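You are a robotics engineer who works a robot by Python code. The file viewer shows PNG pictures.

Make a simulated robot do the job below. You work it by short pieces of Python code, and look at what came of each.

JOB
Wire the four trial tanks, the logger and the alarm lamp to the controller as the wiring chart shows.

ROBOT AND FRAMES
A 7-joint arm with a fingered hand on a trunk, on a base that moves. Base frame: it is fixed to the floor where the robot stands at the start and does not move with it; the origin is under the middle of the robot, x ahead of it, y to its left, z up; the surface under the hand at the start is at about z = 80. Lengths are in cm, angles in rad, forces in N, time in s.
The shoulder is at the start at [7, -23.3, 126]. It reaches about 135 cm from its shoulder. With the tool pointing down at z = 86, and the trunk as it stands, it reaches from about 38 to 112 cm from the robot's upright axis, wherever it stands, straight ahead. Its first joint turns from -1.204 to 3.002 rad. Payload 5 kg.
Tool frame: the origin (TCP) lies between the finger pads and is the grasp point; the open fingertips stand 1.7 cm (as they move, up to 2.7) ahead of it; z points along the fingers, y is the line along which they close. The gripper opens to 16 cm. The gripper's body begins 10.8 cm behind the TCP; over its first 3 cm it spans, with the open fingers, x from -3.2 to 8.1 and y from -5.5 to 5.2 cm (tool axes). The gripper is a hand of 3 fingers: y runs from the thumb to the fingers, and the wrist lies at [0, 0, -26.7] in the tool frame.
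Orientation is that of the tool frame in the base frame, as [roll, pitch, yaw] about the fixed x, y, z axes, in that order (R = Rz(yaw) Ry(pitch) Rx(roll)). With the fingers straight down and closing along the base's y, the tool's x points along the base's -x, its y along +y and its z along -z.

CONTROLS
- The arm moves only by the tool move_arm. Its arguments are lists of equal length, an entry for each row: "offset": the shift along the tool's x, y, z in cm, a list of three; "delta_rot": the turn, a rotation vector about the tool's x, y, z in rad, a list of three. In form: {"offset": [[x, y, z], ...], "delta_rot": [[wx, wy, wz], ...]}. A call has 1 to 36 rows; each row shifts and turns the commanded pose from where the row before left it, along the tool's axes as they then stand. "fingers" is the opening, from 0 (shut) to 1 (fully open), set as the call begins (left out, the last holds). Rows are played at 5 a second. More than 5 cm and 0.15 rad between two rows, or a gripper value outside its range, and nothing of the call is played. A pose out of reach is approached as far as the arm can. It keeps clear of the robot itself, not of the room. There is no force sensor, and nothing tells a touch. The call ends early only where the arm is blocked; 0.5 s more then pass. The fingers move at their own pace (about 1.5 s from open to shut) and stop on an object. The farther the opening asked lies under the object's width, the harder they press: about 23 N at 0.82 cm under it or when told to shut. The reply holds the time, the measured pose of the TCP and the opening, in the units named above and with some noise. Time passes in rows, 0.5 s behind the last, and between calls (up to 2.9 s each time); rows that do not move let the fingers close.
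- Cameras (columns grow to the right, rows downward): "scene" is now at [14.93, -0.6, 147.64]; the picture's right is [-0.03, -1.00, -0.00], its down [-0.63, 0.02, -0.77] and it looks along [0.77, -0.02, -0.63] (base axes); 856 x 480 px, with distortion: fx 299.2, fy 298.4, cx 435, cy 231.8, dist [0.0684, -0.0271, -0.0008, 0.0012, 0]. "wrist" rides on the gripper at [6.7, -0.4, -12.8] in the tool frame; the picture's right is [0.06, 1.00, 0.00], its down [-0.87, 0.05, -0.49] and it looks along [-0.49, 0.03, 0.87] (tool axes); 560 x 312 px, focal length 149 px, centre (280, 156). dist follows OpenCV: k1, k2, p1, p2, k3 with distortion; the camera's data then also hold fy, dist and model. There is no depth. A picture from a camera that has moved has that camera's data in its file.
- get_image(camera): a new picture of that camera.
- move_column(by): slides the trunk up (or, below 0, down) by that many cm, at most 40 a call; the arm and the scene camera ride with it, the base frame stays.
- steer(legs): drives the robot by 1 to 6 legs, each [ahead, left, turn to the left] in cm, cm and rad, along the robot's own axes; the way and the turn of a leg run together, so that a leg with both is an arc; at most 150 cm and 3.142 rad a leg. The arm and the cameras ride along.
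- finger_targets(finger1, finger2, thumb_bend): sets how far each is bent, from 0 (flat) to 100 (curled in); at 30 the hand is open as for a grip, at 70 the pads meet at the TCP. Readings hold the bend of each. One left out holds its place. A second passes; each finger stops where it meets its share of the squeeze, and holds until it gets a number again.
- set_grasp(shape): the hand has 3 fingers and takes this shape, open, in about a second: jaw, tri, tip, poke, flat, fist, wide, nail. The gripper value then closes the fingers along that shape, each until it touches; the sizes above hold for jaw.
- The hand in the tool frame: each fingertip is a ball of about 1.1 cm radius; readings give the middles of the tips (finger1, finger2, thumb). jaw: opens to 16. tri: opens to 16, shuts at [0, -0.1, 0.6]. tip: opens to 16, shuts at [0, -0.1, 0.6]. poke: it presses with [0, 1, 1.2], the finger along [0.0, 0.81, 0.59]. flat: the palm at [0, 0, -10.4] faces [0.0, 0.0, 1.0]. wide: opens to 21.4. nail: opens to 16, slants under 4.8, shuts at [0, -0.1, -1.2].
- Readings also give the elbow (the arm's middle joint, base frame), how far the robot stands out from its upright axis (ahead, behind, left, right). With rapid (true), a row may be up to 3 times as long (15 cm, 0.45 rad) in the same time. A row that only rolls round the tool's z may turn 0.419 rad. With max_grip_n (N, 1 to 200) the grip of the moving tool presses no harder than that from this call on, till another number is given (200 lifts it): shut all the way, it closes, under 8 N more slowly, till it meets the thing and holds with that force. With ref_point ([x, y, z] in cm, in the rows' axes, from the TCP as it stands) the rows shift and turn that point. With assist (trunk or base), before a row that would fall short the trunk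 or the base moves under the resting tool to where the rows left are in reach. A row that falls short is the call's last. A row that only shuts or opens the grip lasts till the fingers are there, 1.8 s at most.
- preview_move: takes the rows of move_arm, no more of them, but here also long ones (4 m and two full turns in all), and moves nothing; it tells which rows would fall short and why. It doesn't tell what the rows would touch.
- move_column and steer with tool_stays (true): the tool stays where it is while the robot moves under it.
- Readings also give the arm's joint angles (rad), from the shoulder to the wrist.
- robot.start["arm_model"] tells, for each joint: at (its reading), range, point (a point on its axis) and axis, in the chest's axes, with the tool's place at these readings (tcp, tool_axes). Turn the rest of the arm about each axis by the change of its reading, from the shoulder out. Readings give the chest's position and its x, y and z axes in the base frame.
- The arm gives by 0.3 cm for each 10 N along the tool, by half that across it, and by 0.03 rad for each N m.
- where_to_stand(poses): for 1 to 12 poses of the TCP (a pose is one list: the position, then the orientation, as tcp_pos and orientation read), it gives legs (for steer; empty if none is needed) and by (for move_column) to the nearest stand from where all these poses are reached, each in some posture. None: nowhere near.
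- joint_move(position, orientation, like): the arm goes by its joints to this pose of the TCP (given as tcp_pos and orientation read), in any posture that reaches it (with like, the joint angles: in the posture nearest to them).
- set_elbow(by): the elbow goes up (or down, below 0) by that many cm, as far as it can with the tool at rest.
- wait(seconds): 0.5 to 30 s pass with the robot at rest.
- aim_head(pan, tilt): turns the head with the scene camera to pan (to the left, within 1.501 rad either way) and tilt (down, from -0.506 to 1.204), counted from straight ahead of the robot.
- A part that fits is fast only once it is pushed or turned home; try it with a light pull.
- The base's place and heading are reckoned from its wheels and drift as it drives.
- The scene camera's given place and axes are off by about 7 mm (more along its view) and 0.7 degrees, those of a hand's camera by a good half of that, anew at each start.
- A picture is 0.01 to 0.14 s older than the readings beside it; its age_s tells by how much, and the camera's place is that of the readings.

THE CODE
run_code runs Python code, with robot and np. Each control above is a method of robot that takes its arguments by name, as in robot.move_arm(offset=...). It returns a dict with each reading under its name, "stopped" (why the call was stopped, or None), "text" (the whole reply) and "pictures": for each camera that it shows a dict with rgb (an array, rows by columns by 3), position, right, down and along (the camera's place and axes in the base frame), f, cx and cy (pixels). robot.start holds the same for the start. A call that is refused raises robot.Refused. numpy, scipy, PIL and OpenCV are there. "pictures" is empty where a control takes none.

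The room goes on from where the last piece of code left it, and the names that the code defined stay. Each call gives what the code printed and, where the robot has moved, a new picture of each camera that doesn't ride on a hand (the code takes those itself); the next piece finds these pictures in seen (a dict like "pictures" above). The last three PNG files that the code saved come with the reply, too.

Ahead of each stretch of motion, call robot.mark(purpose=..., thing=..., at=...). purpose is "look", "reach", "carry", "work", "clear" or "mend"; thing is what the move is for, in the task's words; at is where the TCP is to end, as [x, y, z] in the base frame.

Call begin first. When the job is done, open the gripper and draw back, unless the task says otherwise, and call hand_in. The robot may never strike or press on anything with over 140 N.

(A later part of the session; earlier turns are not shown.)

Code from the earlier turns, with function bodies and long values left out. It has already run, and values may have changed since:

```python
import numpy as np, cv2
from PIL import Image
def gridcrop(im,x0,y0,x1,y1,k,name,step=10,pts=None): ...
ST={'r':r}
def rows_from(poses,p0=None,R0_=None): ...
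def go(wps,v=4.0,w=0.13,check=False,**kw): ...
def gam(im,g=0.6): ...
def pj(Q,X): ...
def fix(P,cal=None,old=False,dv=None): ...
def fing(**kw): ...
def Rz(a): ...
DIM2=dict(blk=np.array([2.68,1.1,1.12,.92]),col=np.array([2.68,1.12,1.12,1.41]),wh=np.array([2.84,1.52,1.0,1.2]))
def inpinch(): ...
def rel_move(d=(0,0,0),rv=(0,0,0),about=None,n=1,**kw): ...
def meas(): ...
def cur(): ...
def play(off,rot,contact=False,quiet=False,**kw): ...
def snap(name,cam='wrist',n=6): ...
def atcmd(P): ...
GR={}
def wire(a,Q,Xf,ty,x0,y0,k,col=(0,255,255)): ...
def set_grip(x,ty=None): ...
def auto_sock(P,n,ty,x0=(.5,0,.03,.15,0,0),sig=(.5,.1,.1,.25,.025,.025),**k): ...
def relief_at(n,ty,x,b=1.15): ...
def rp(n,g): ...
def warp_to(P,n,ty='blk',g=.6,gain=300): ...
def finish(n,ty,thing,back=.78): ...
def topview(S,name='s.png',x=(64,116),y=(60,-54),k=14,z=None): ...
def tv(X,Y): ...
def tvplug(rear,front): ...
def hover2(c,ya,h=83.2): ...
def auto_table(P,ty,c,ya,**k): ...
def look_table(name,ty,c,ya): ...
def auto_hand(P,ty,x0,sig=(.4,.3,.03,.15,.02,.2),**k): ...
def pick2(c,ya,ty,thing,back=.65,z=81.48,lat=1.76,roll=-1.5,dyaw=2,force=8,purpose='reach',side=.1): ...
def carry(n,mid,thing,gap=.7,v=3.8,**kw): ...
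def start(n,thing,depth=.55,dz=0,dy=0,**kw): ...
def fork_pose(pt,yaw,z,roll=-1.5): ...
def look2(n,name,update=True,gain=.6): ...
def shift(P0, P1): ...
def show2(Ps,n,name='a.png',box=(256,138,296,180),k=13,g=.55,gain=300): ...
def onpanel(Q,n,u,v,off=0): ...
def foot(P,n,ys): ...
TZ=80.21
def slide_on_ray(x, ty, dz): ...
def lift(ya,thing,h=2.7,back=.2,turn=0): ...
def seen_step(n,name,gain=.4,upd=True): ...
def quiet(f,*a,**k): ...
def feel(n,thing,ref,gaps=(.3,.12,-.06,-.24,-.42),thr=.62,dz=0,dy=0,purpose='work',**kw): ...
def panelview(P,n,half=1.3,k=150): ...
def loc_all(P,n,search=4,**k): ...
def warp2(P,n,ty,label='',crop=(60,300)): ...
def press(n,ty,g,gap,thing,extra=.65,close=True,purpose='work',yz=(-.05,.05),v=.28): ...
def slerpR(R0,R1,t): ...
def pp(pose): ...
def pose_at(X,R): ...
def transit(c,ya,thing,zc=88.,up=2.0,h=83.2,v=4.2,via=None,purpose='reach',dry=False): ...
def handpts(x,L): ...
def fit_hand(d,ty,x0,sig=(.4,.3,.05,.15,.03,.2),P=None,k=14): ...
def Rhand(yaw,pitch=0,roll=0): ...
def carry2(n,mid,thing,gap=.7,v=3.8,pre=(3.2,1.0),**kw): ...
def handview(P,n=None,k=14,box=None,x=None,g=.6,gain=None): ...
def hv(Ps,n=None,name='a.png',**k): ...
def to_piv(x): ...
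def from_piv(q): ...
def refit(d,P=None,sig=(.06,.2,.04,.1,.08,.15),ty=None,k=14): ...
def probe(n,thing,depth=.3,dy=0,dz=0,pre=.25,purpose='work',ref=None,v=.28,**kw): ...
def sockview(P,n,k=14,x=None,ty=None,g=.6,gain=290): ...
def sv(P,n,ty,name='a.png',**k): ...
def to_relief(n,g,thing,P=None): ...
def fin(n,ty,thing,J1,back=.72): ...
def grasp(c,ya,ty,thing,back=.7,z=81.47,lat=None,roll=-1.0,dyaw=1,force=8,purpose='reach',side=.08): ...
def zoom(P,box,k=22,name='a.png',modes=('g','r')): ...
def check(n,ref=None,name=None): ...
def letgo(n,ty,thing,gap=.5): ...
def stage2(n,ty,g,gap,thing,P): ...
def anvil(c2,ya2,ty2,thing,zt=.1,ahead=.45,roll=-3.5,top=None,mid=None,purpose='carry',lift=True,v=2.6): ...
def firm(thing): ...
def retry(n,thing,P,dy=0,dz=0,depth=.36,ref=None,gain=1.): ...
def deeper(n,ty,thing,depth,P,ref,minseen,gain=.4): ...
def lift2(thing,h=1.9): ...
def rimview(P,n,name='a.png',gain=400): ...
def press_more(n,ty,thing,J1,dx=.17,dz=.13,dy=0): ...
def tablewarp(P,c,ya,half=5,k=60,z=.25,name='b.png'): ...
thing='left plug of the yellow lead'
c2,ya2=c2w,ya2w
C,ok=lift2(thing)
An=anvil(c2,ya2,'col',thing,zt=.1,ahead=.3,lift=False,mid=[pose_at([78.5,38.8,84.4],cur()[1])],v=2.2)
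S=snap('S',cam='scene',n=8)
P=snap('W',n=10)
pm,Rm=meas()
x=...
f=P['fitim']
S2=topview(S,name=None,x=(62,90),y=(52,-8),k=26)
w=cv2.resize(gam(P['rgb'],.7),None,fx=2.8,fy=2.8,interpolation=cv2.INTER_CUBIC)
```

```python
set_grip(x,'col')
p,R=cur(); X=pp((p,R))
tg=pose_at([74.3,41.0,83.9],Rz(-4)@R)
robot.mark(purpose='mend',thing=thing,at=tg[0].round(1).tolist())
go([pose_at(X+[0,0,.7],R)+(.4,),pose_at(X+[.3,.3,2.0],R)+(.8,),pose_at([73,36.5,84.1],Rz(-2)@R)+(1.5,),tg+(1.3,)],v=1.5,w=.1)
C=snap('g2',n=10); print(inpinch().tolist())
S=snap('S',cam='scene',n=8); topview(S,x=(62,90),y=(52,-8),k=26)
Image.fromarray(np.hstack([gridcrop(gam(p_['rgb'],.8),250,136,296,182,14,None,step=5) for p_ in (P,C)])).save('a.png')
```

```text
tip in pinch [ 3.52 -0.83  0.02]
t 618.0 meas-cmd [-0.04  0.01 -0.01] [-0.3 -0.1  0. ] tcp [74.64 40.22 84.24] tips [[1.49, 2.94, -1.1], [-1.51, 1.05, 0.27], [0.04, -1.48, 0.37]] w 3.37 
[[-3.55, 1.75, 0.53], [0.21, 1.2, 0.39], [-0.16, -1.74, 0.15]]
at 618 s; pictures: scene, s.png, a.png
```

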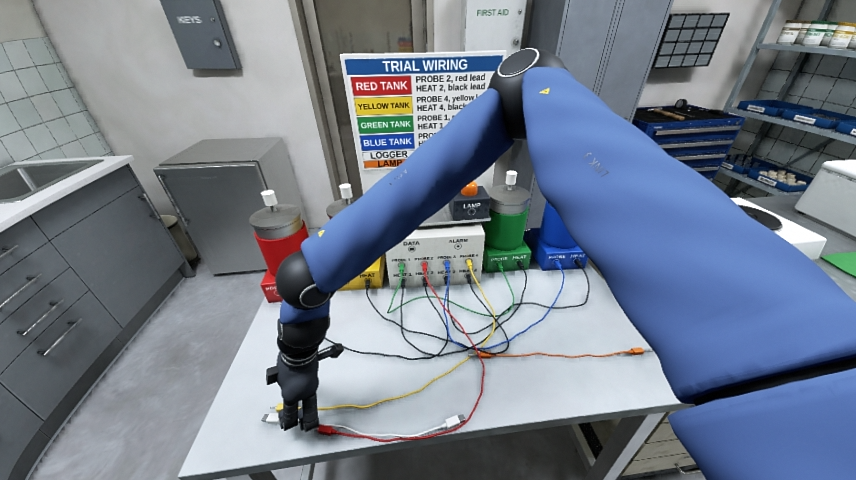

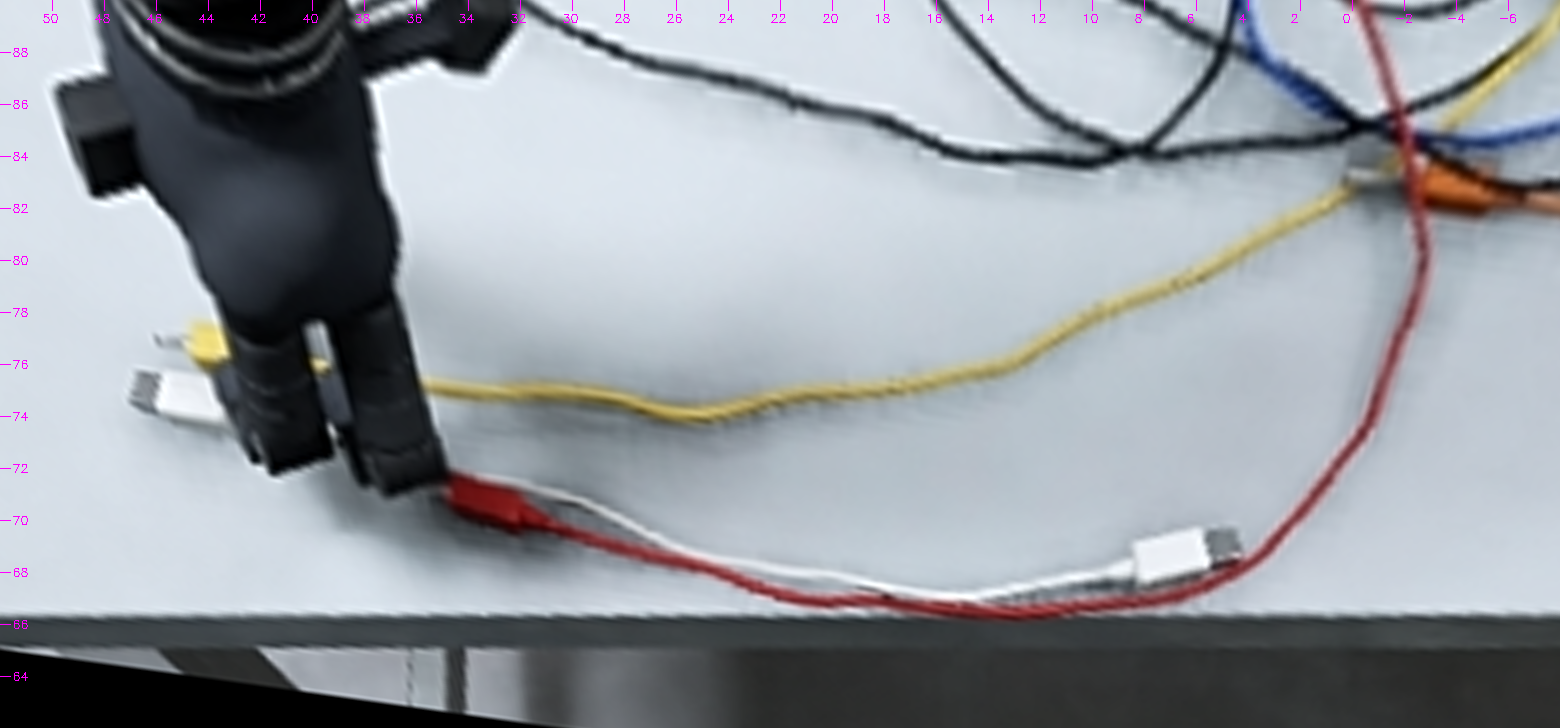

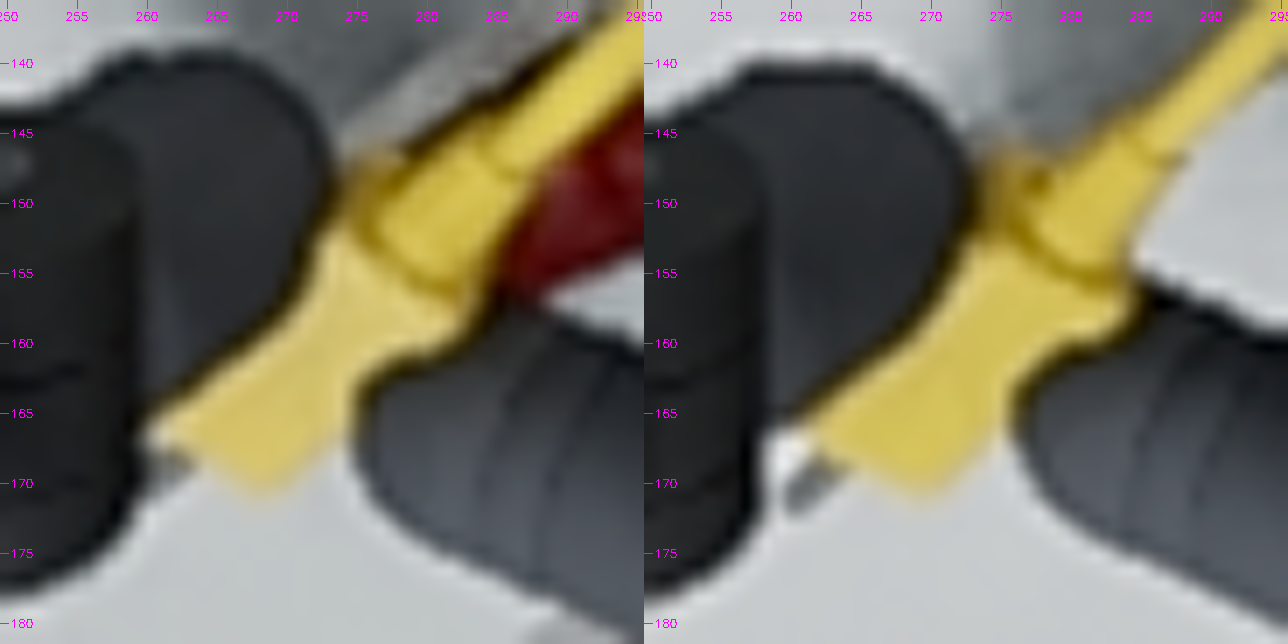

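```python
x=fit_hand({(-1,-1,1):(274.1,152.3),(-1,1,1):(284.6,157.6),(1,1,1):(269.6,171.2),(1,-1,1):(261.1,166.7),(-1,-1,-1):(275.8,146.2),'r':(286.7,145.4)},'col',[.75,-.35,-.12,-.13,0,.0],sig=(.15,.3,.1,.2,.1,.3),P=C); set_grip(x,'col')
print(pj(C,np.array([[74.7,44.7,80.7]])))
Image.fromarray(np.hstack([C['fitim'][:588],cv2.resize(gam(C['rgb'],.7)[110:208,220:330],None,fx=6,fy=6,interpolation=cv2.INTER_CUBIC)[:588]])).save('a.png')
```

```text
in hand [ 0.8  -0.36 -0.13] [-9.   4.6 -0.2] sd [0.09 0.03 0.07] [0.9 1.2 2.2] res [ 0.5  0.5 -0.9  0.5  0.1  0.   0.1  0.   0.2 -0.5  0.1 -0.6]
tip in pinch [ 3.5  -0.79  0.09]
[[269.335 153.041]]
at 618 s; pictures: a.png
```

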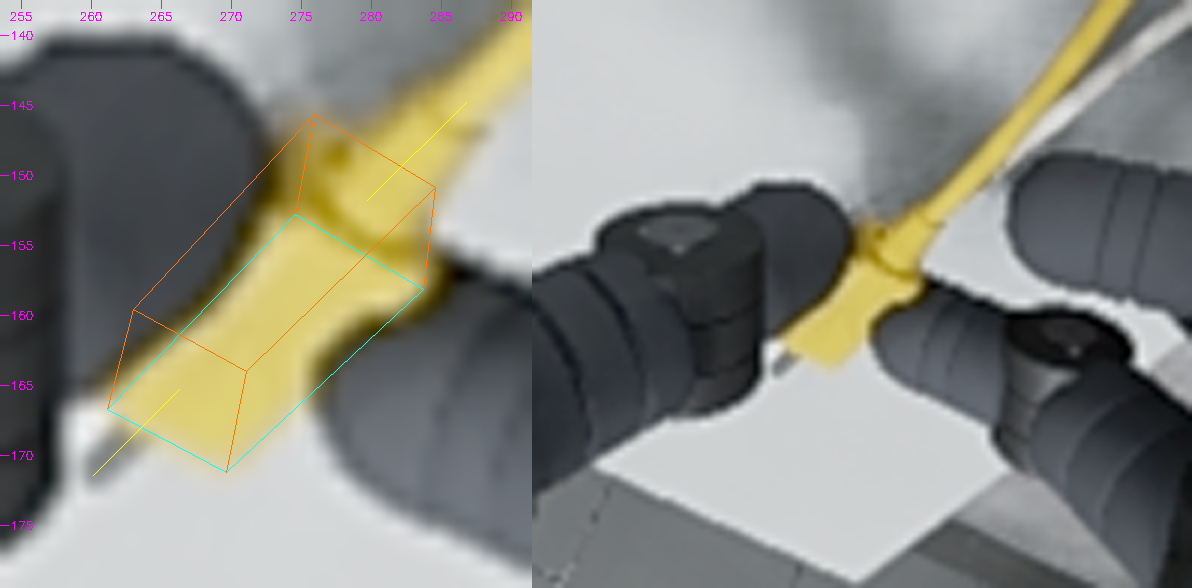

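```python
An=anvil([74.8,44.6],78.,'wh',thing,zt=.08,ahead=.35,roll=-2,lift=False,v=1.3,purpose='mend')
hv([C,An],box=(254,136,300,182),k=16)
```

```text
t 619.7 meas-cmd [0.   0.05 0.35] [ 0.2  0.1 -0.1] tcp [74.77 43.35 81.97] tips [[1.49, 2.94, -1.1], [-1.54, 0.77, 0.13], [-0.09, -1.48, 0.59]] w 3.4 
plug z in pinch -0.17 [[-3.55, 1.75, 0.53], [0.29, 0.95, 0.57], [0.02, -1.69, -0.02]] lag 0.30
tip in pinch [ 3.51 -0.79 -0.17]
at 620 s; pictures: scene, a.png
```

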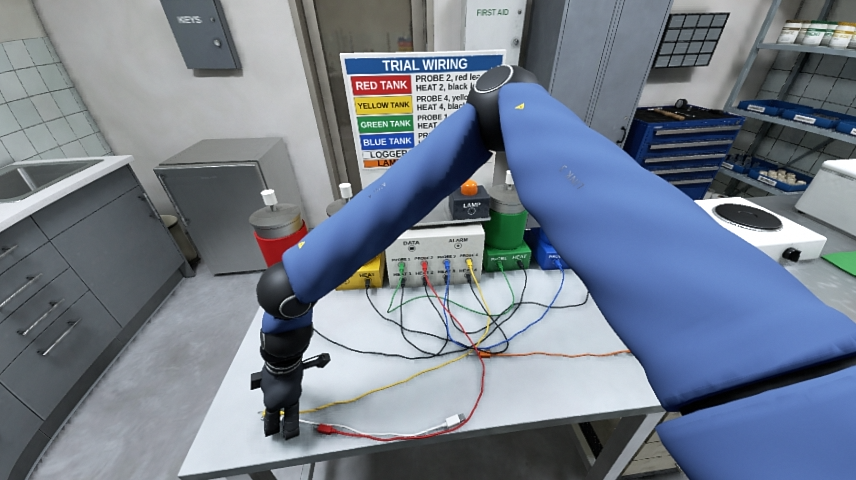

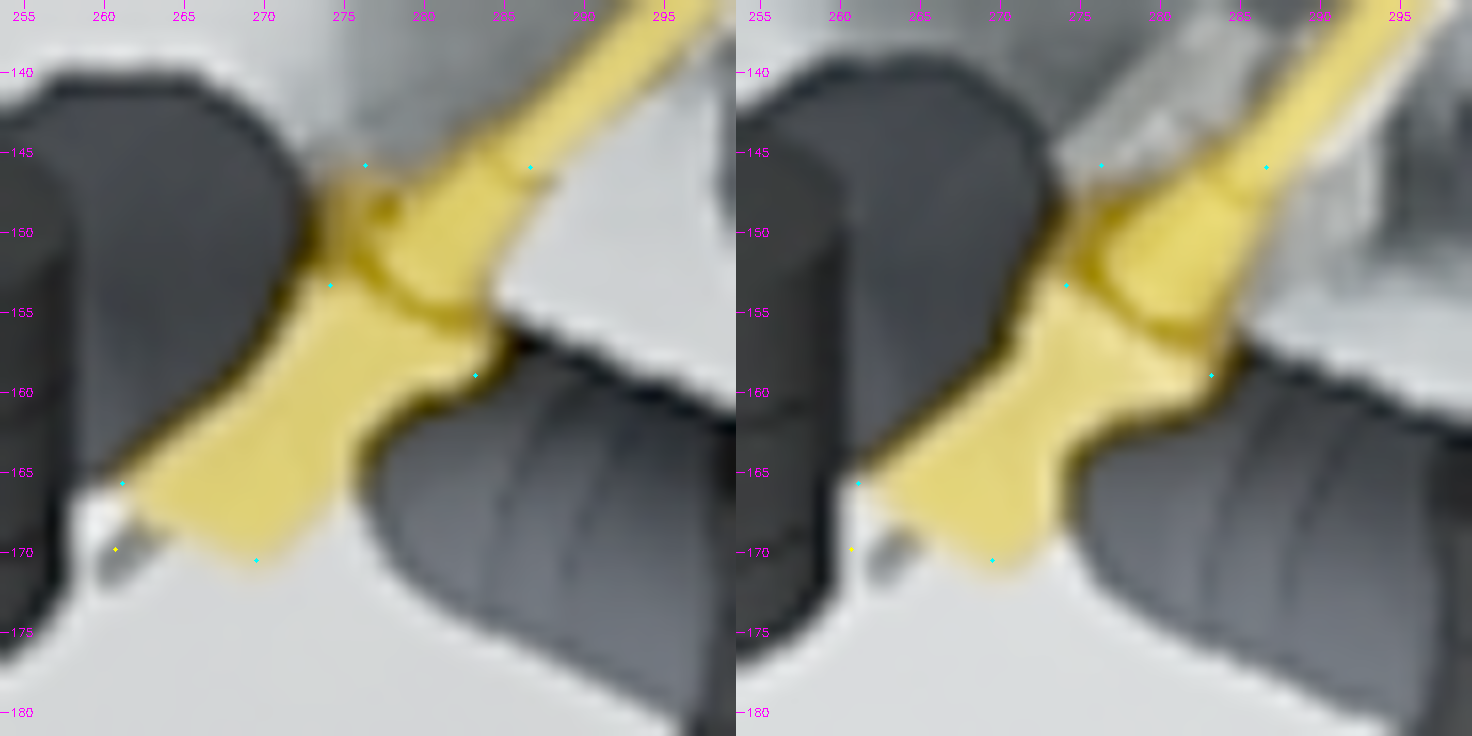

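```python
robot.mark(purpose='mend',thing=thing,at=(cur()[0]+[0,0,.12]).round(1).tolist())
rel_move([0,0,.12],contact=True,max_grip_n=8)
fing(finger2=67); A=snap('r0',n=8); print(inpinch().tolist(), np.mean([pp(meas())[2] for _ in range(3)]), pp(cur()))
hv([An,A],box=(254,136,300,182),k=16)
```

```text
t 620.7 meas-cmd [-0.01  0.03  0.23] [ 0.2  0.1 -0.1] tcp [74.77 43.35 82.09] tips [[1.49, 2.94, -1.1], [-1.52, 0.79, 0.12], [0.01, -1.41, 0.46]] w 3.35 
t 622.2 bend [66.0, 71.0, 69.0] tips [[1.49, 2.94, -1.1], [-1.43, 1.07, 0.11], [0.01, -1.41, 0.46]] d 2.89 
[[-3.55, 1.75, 0.53], [0.08, 1.19, 0.52], [-0.13, -1.66, 0.07]] 81.91313713979282 [74.464 44.168 81.757]
at 623 s; pictures: scene, a.png
```

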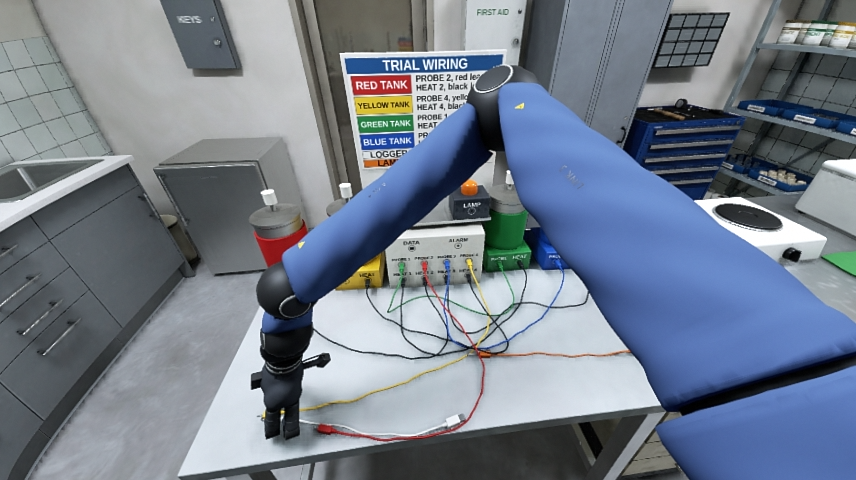

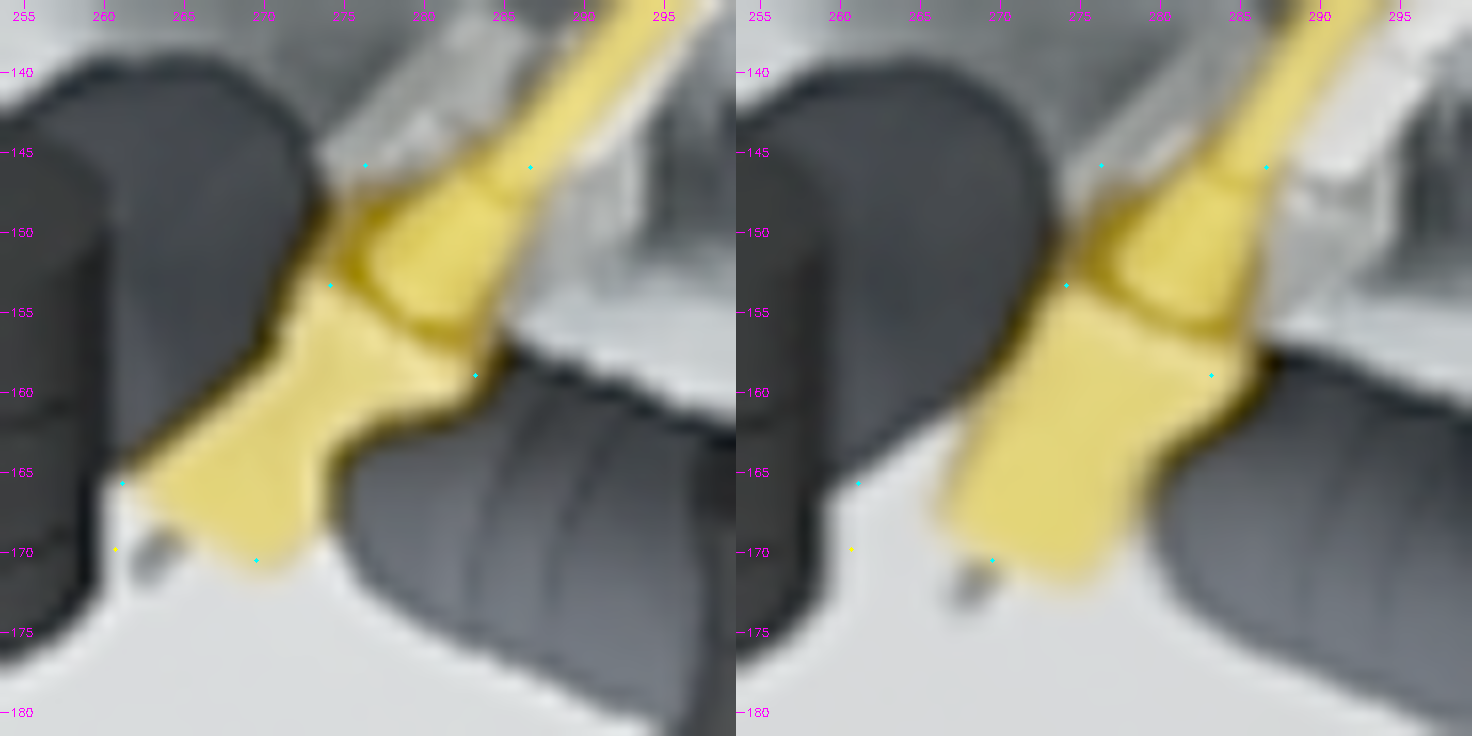

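```python
A=snap('r0',n=12); S=snap('S',cam='scene',n=10)
print(ST['r']['text'][:1200])
x=fit_hand({(-1,-1,1):(274.3,153.0),(-1,1,1):(286.0,158.0),(1,1,1):(274.6,172.3),(1,-1,1):(266.0,168.0),'r':(285.6,145.6)},'col',[.75,-.15,-.1,.05,0,.0],sig=(.15,.3,.1,.2,.05,.3),P=A)
Image.fromarray(np.hstack([A['fitim'][:588],gridcrop(gam(A['rgb'],.6),250,125,320,184,10,None,step=5)[:588]])).save('a.png')
Image.fromarray(gridcrop(gam(S['rgb'],.6),250,390,320,445,14,None,step=5)).save('b.png')
```

```text
clock: 622.2
tcp_pos: [74.95, 43.44, 82.19]
orientation: [-2.972, 0.295, -1.19]
grip_width: 3.33
shape: fingers
bend: [66.0, 71.0, 69.0]
fingertips: [[1.49, 2.94, -1.1], [-1.43, 1.07, 0.11], [0.01, -1.41, 0.46]]
joint angles: [1.852, -0.042, -2.072, 1.998, -0.712, -0.129, 0.051]
elbow: [83.59, -2.45, 139.58]
trunk travel left (down, up): [-65.0, 29.0]
robot x, y, heading: [22.12, 14.81, 0.006]
stands out: [70.7, 28.0, 30.8, 31.1]
chest position: [22.65, 14.81, 125.73]
chest axes: [[1.0, 0.0035, -0.0043], [-0.0035, 1.0, 0.001], [0.0043, -0.001, 1.0]]
head pan, tilt: [-0.129, 0.559]
in hand [ 0.7  -0.   -0.13] [2.1 0.4 4.1] sd [0.09 0.04 0.08] [0.8 1.  2.8] res [ 0.5  0.7 -1.1  0.4  0.3 -0.2 -0.1  0.   0.4 -0.9]
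at 623 s; pictures: a.png, b.png
```

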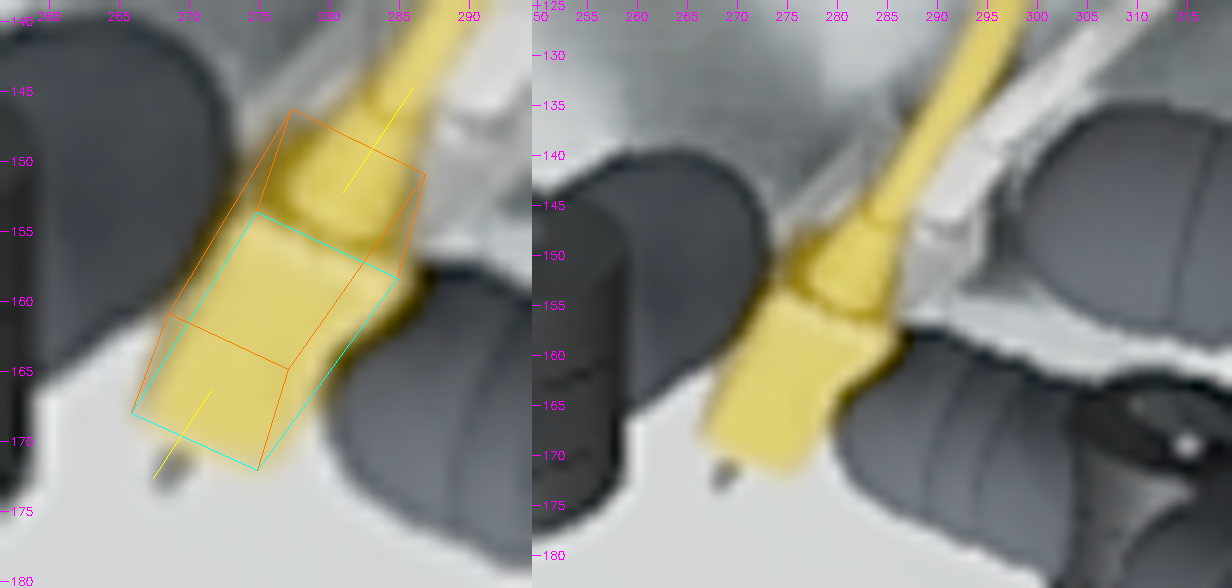

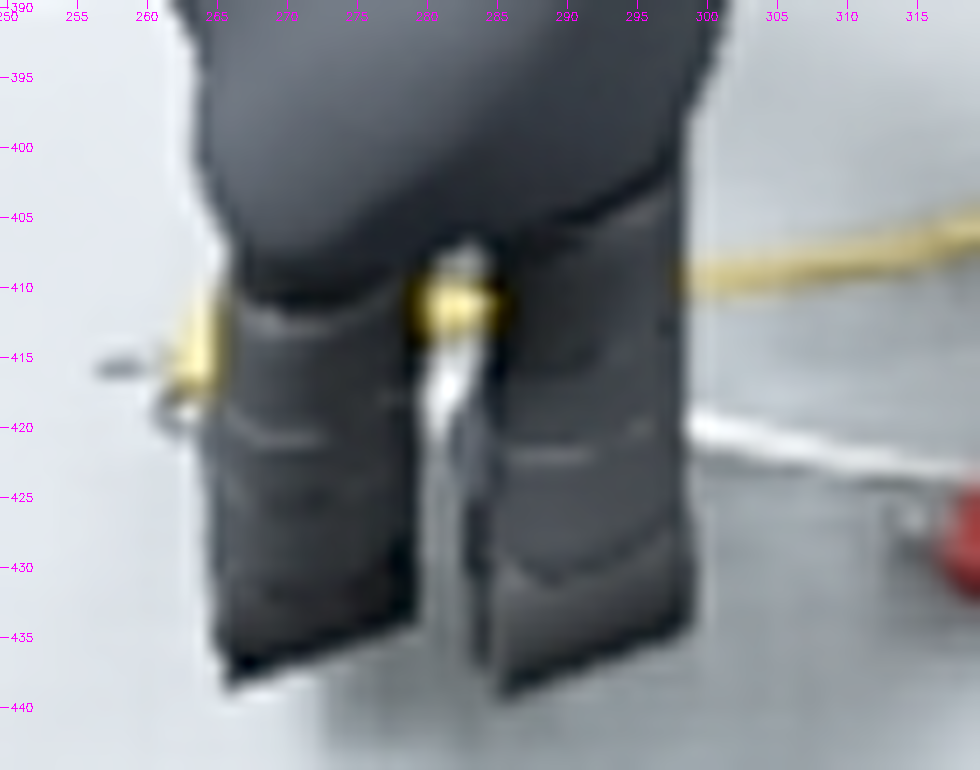

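```python
def tw(P,c,ya,ty,box=(265,128,310,170),k=14,Q=None):
    Q=Q or fix(atcmd(P)); M=Rz(ya); cc=np.array([c[0],c[1],TZ+DIM2[ty][2]/2])
    return wire(gridcrop(gam(P['rgb'],1.2),*box,k,None,step=5),Q,lambda L:cc+np.array(L)@M.T,ty,box[0],box[1],k)
Image.fromarray(np.hstack([tw(A,[74.7,44.6],78,'wh'),tw(A,[74.3,44.6],78,'wh')])).save('a.png')
pm,Rm=meas(); print((pm+np.array(ST['r']['fingertips'])@Rm.T).round(2))
```

```text
[[72.58 40.76 82.38]
 [73.34 44.35 82.39]
 [76.18 43.98 82.04]]
at 623 s; pictures: a.png
```

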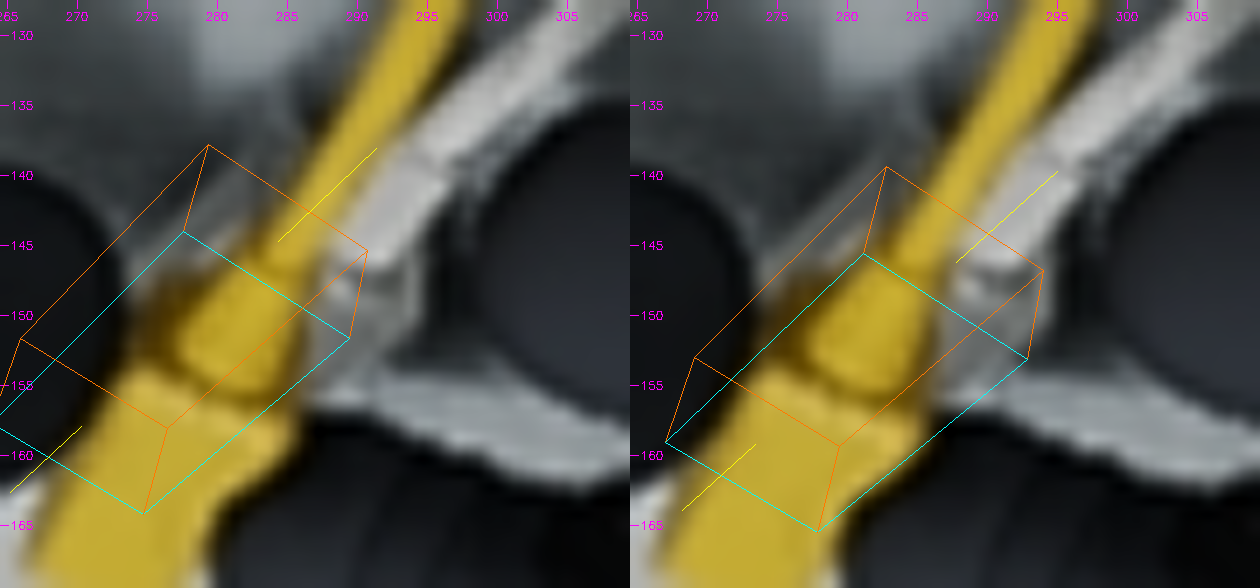

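```python
robot.mark(purpose='mend',thing=thing,at=cur()[0].round(1).tolist())
fing(finger2=75); B=snap('g1',n=10); print(inpinch().tolist())
Image.fromarray(np.hstack([gridcrop(gam(B['rgb'],.7),254,136,300,178,14,None,step=5),tw(B,[74.3,44.55],78,'wh')])).save('a.png')
```

```text
t 624.4 bend [66.0, 71.0, 70.0] tips [[1.49, 2.94, -1.1], [-1.43, 1.07, 0.11], [-0.04, -1.27, 0.57]] d 2.76 
[[-3.55, 1.75, 0.53], [0.08, 1.19, 0.52], [-0.11, -1.51, -0.04]]
at 624 s; pictures: scene, a.png
```

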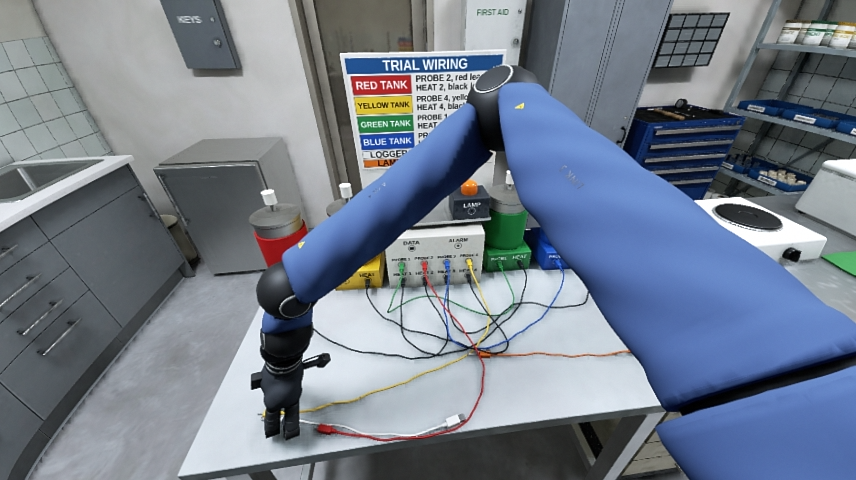

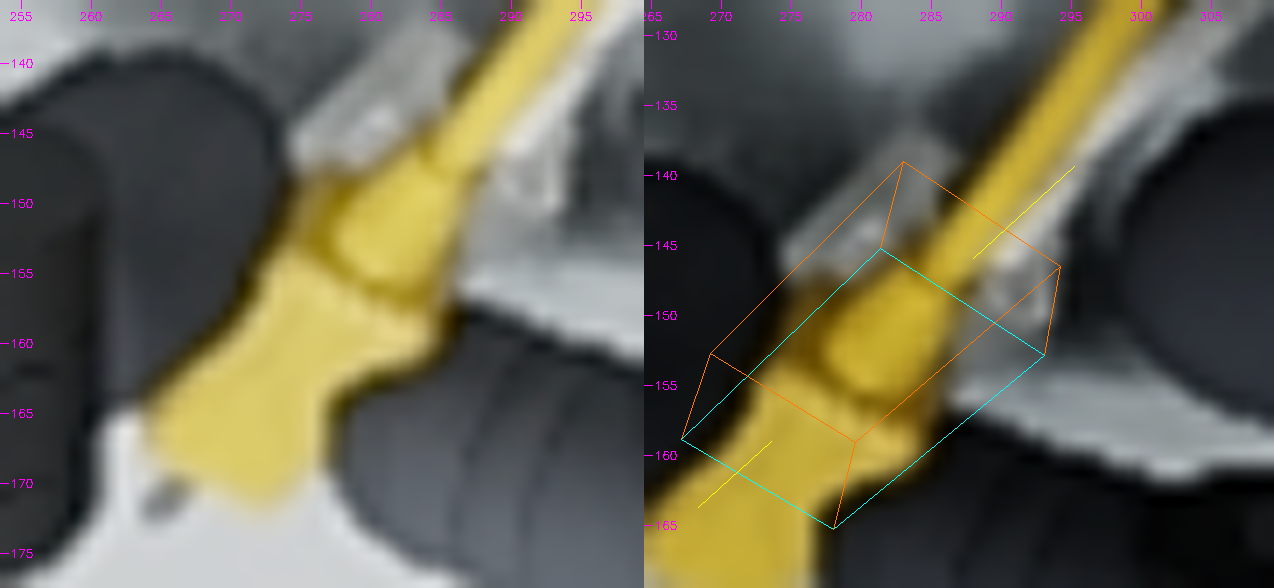

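```python
p,R=cur(); X=pp((p,R)); X1=X+[-.38,.08,0]; X1[2]=81.72
robot.mark(purpose='mend',thing=thing,at=pose_at(X1,R)[0].round(1).tolist())
off,rot=rows_from([pose_at(X+[0,0,.35],R),pose_at(X+[-.1,.02,.62],R),pose_at(X1+[0,0,.62],R),pose_at(X1+[0,0,.3],R),pose_at(X1,R)]); play(off,rot,contact=True)
An=snap('An',n=10); print(inpinch().tolist(), np.mean([pp(meas())[2] for _ in range(3)]))
Image.fromarray(np.hstack([gridcrop(gam(p_['rgb'],.7),254,132,304,178,14,None,step=5) for p_ in (B,An)])).save('a.png')
```

```text
t 625.9 meas-cmd [-0.07  0.14  0.3 ] [ 0.   0.1 -0.2] tcp [74.39 43.43 82.06] tips [[1.49, 2.94, -1.1], [-1.54, 0.93, 0.17], [0.02, -1.46, 0.64]] w 3.43 
[[-3.55, 1.75, 0.53], [0.24, 1.1, 0.51], [-0.06, -1.71, -0.1]] 82.02312995622736
at 626 s; pictures: scene, a.png
```

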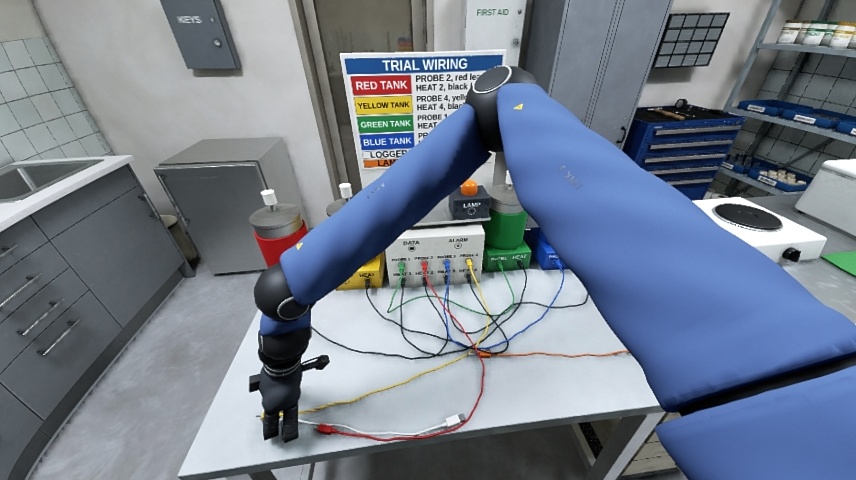

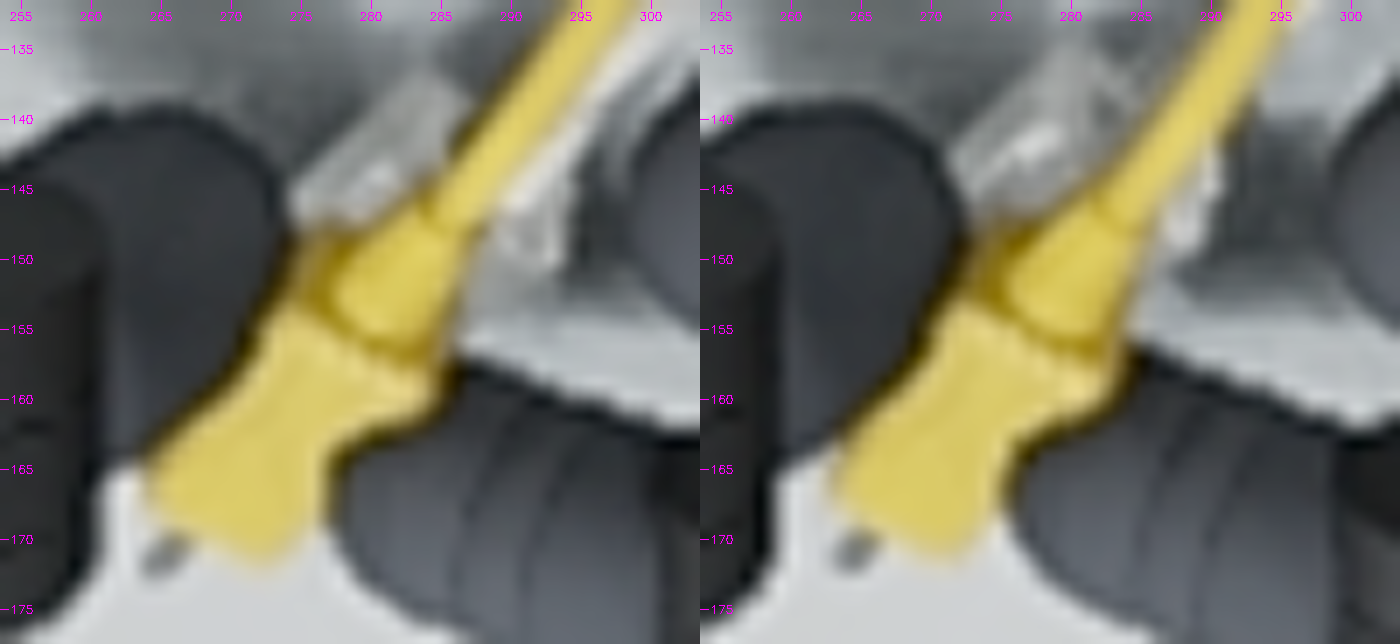

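```python
robot.mark(purpose='mend',thing=thing,at=(cur()[0]+[0,0,.16]).round(1).tolist())
rel_move([0,0,.16],contact=True,quiet=True)
fing(finger2=66.5); A=snap('r0',n=8); print(inpinch().tolist(), np.mean([pp(meas())[2] for _ in range(3)]), pp(cur()))
Image.fromarray(np.hstack([gridcrop(gam(p_['rgb'],.7),254,132,304,178,14,None,step=5) for p_ in (An,A)])).save('a.png')
```

```text
t 628.0 bend [66.0, 66.0, 68.0] tips [[1.49, 2.94, -1.1], [-1.57, 1.96, 0.35], [0.0, -1.49, 0.35]] d 3.79 
[[-3.55, 1.75, 0.53], [-0.06, 2.06, 0.22], [-0.13, -1.73, 0.18]] 82.04417542648862 [74.084 44.248 81.88 ]
at 628 s; pictures: scene, a.png
```

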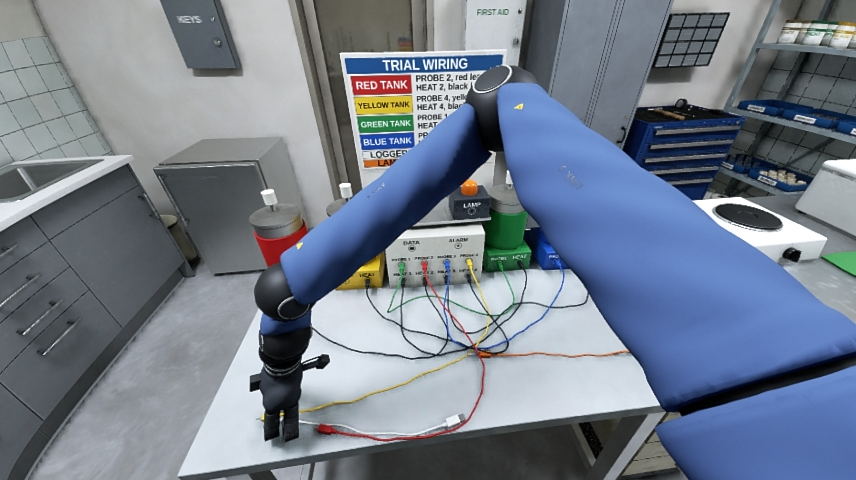

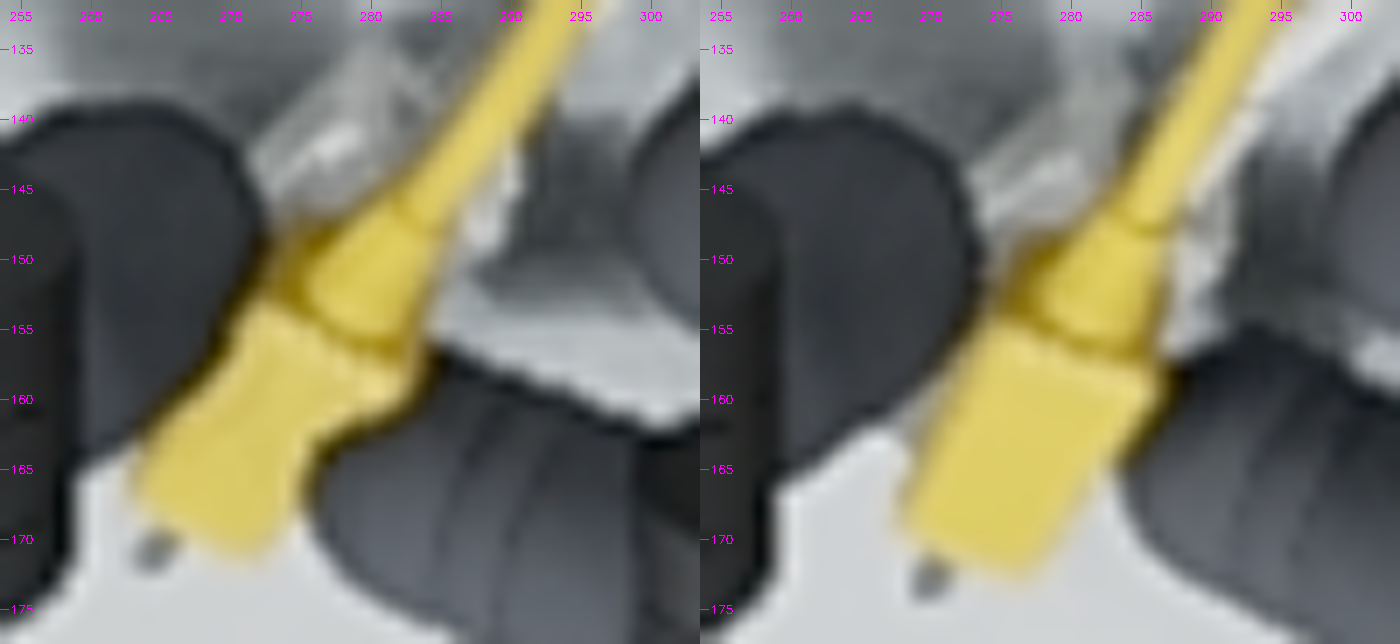

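```python
robot.mark(purpose='mend',thing=thing,at=cur()[0].round(1).tolist())
fing(finger2=75); B=snap('g1',n=10); print(inpinch().tolist(), np.mean([pp(meas())[2] for _ in range(3)]))
Image.fromarray(np.hstack([gridcrop(gam(p_['rgb'],.7),254,132,304,178,14,None,step=5) for p_ in (A,B)])).save('a.png')
```

```text
t 629.3 bend [66.0, 69.0, 70.0] tips [[1.49, 2.94, -1.1], [-1.48, 1.42, 0.45], [0.02, -1.43, 0.46]] d 3.22 
[[-3.55, 1.75, 0.53], [0.1, 1.53, 0.16], [-0.13, -1.68, 0.07]] 82.04936436030057
at 629 s; pictures: scene, a.png
```

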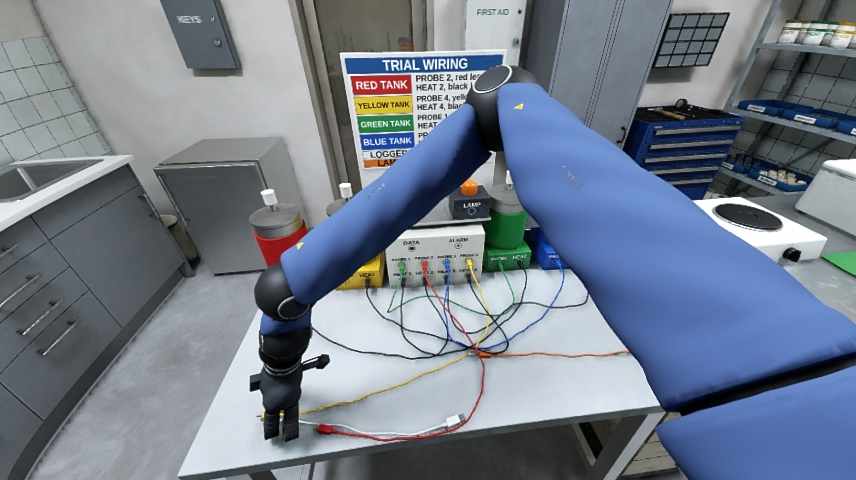

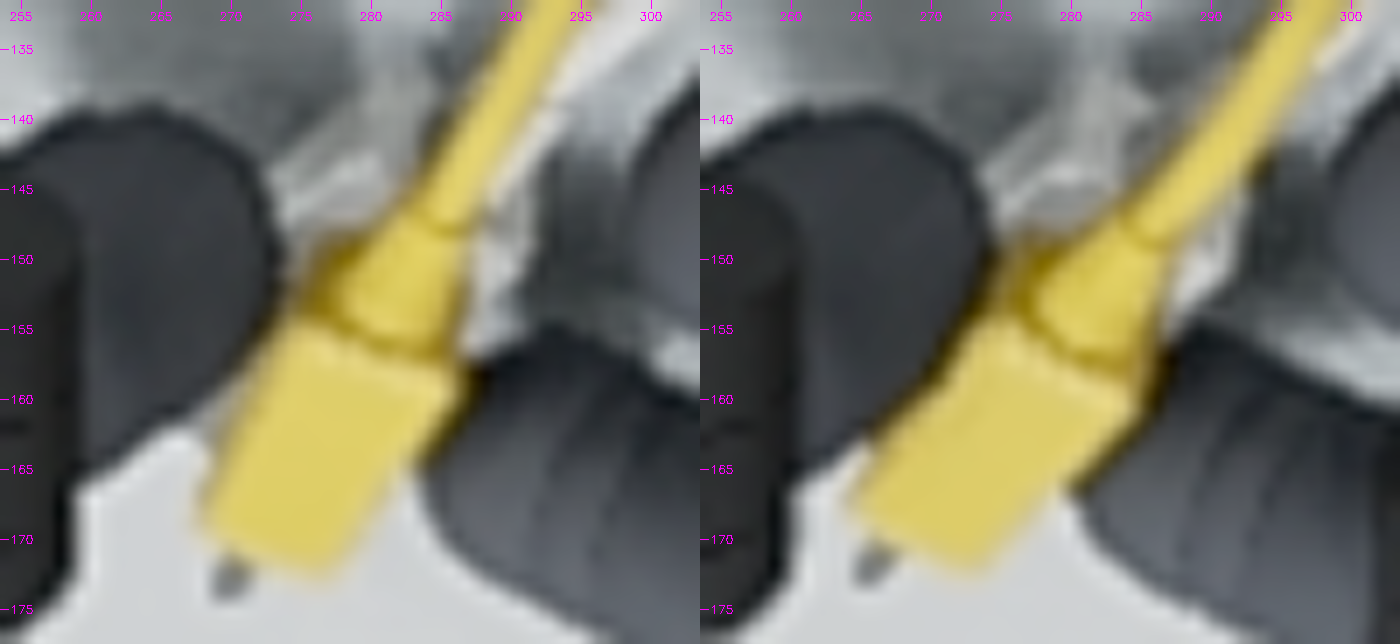

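```python
rel_move([0,0,.12],contact=True,quiet=True) if False else None
An2=firm(thing); hv([B,An2],box=(254,140,300,182),k=16)
```

```text
t 631.9 bend [66.0, 68.0, 70.0] tips [[1.49, 2.94, -1.1], [-1.53, 1.43, 0.64], [0.08, -1.14, 0.48]] d 3.04 
[[-3.55, 1.75, 0.53], [0.2, 1.56, -0.0], [-0.29, -1.44, -0.01]]
at 632 s; pictures: scene, a.png
```

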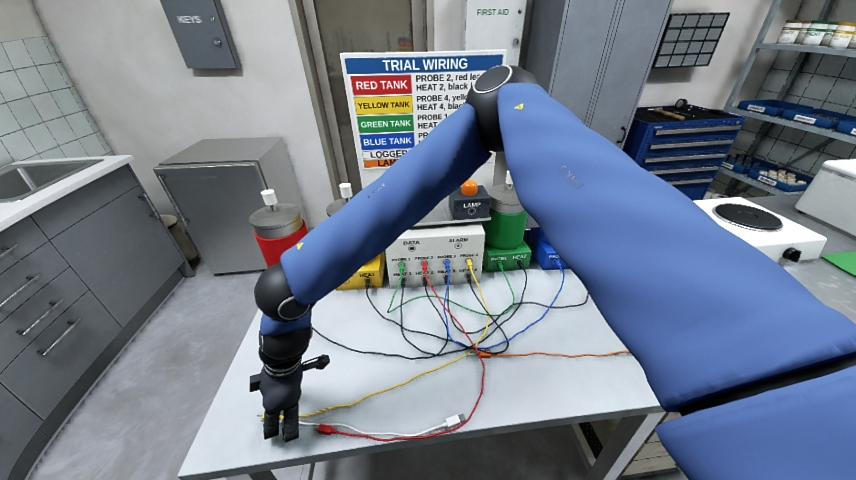

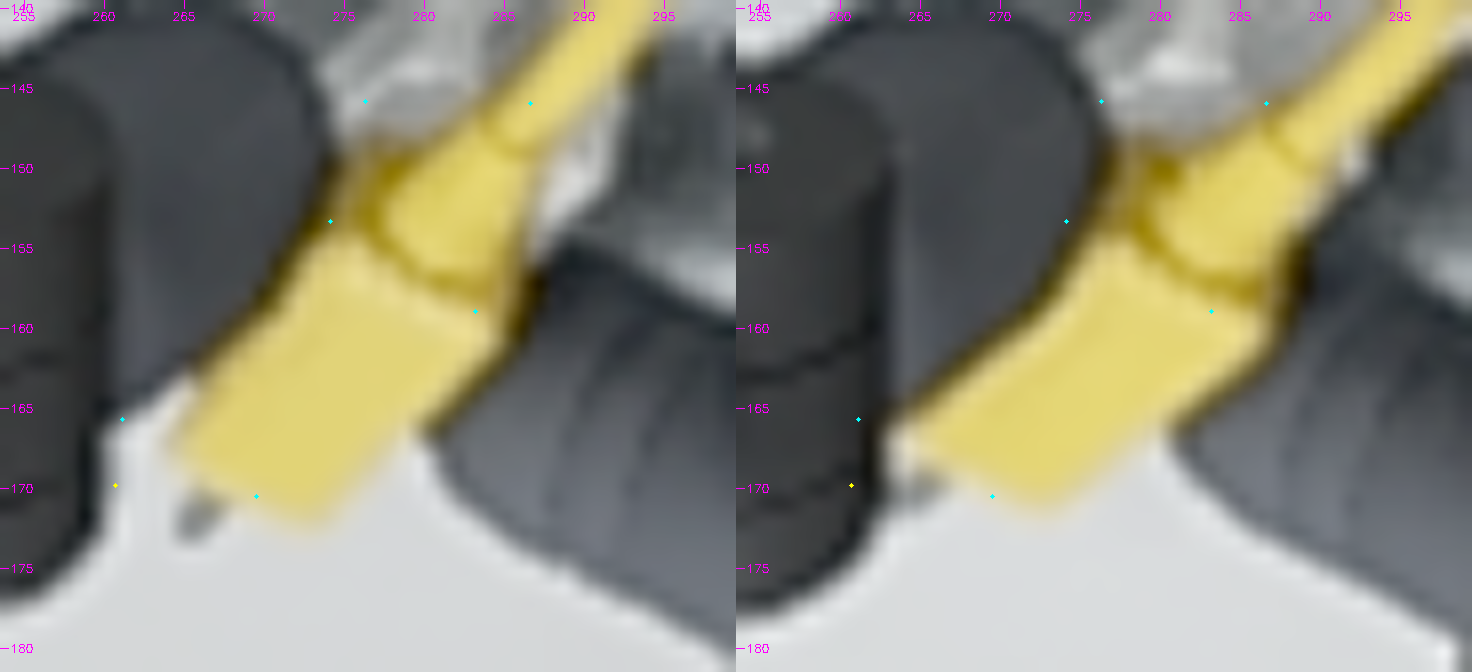

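```python
p,R=cur(); robot.mark(purpose='carry',thing=thing,at=(p+[0,0,1.5]).round(1).tolist())
off,rot=rows_from([(p+[0,0,z],R) for z in (.2,.5,.9,1.5)]); play(off,rot)
C=snap('g2',n=10); print(inpinch().tolist())
Image.fromarray(np.hstack([gridcrop(gam(p_['rgb'],.7),254,122,308,178,13,None,step=5) for p_ in (An2,C)])).save('a.png')
```

```text
t 633.3 meas-cmd [-0.04  0.   -0.09] [-0.   0.1 -0.1] tcp [74.37 43.43 83.7 ] tips [[1.49, 2.94, -1.1], [-1.51, 1.53, 0.62], [0.08, -1.14, 0.48]] w 3.04 
[[-3.55, 1.75, 0.53], [0.14, 1.64, -0.0], [-0.29, -1.44, -0.01]]
at 633 s; pictures: scene, a.png
```

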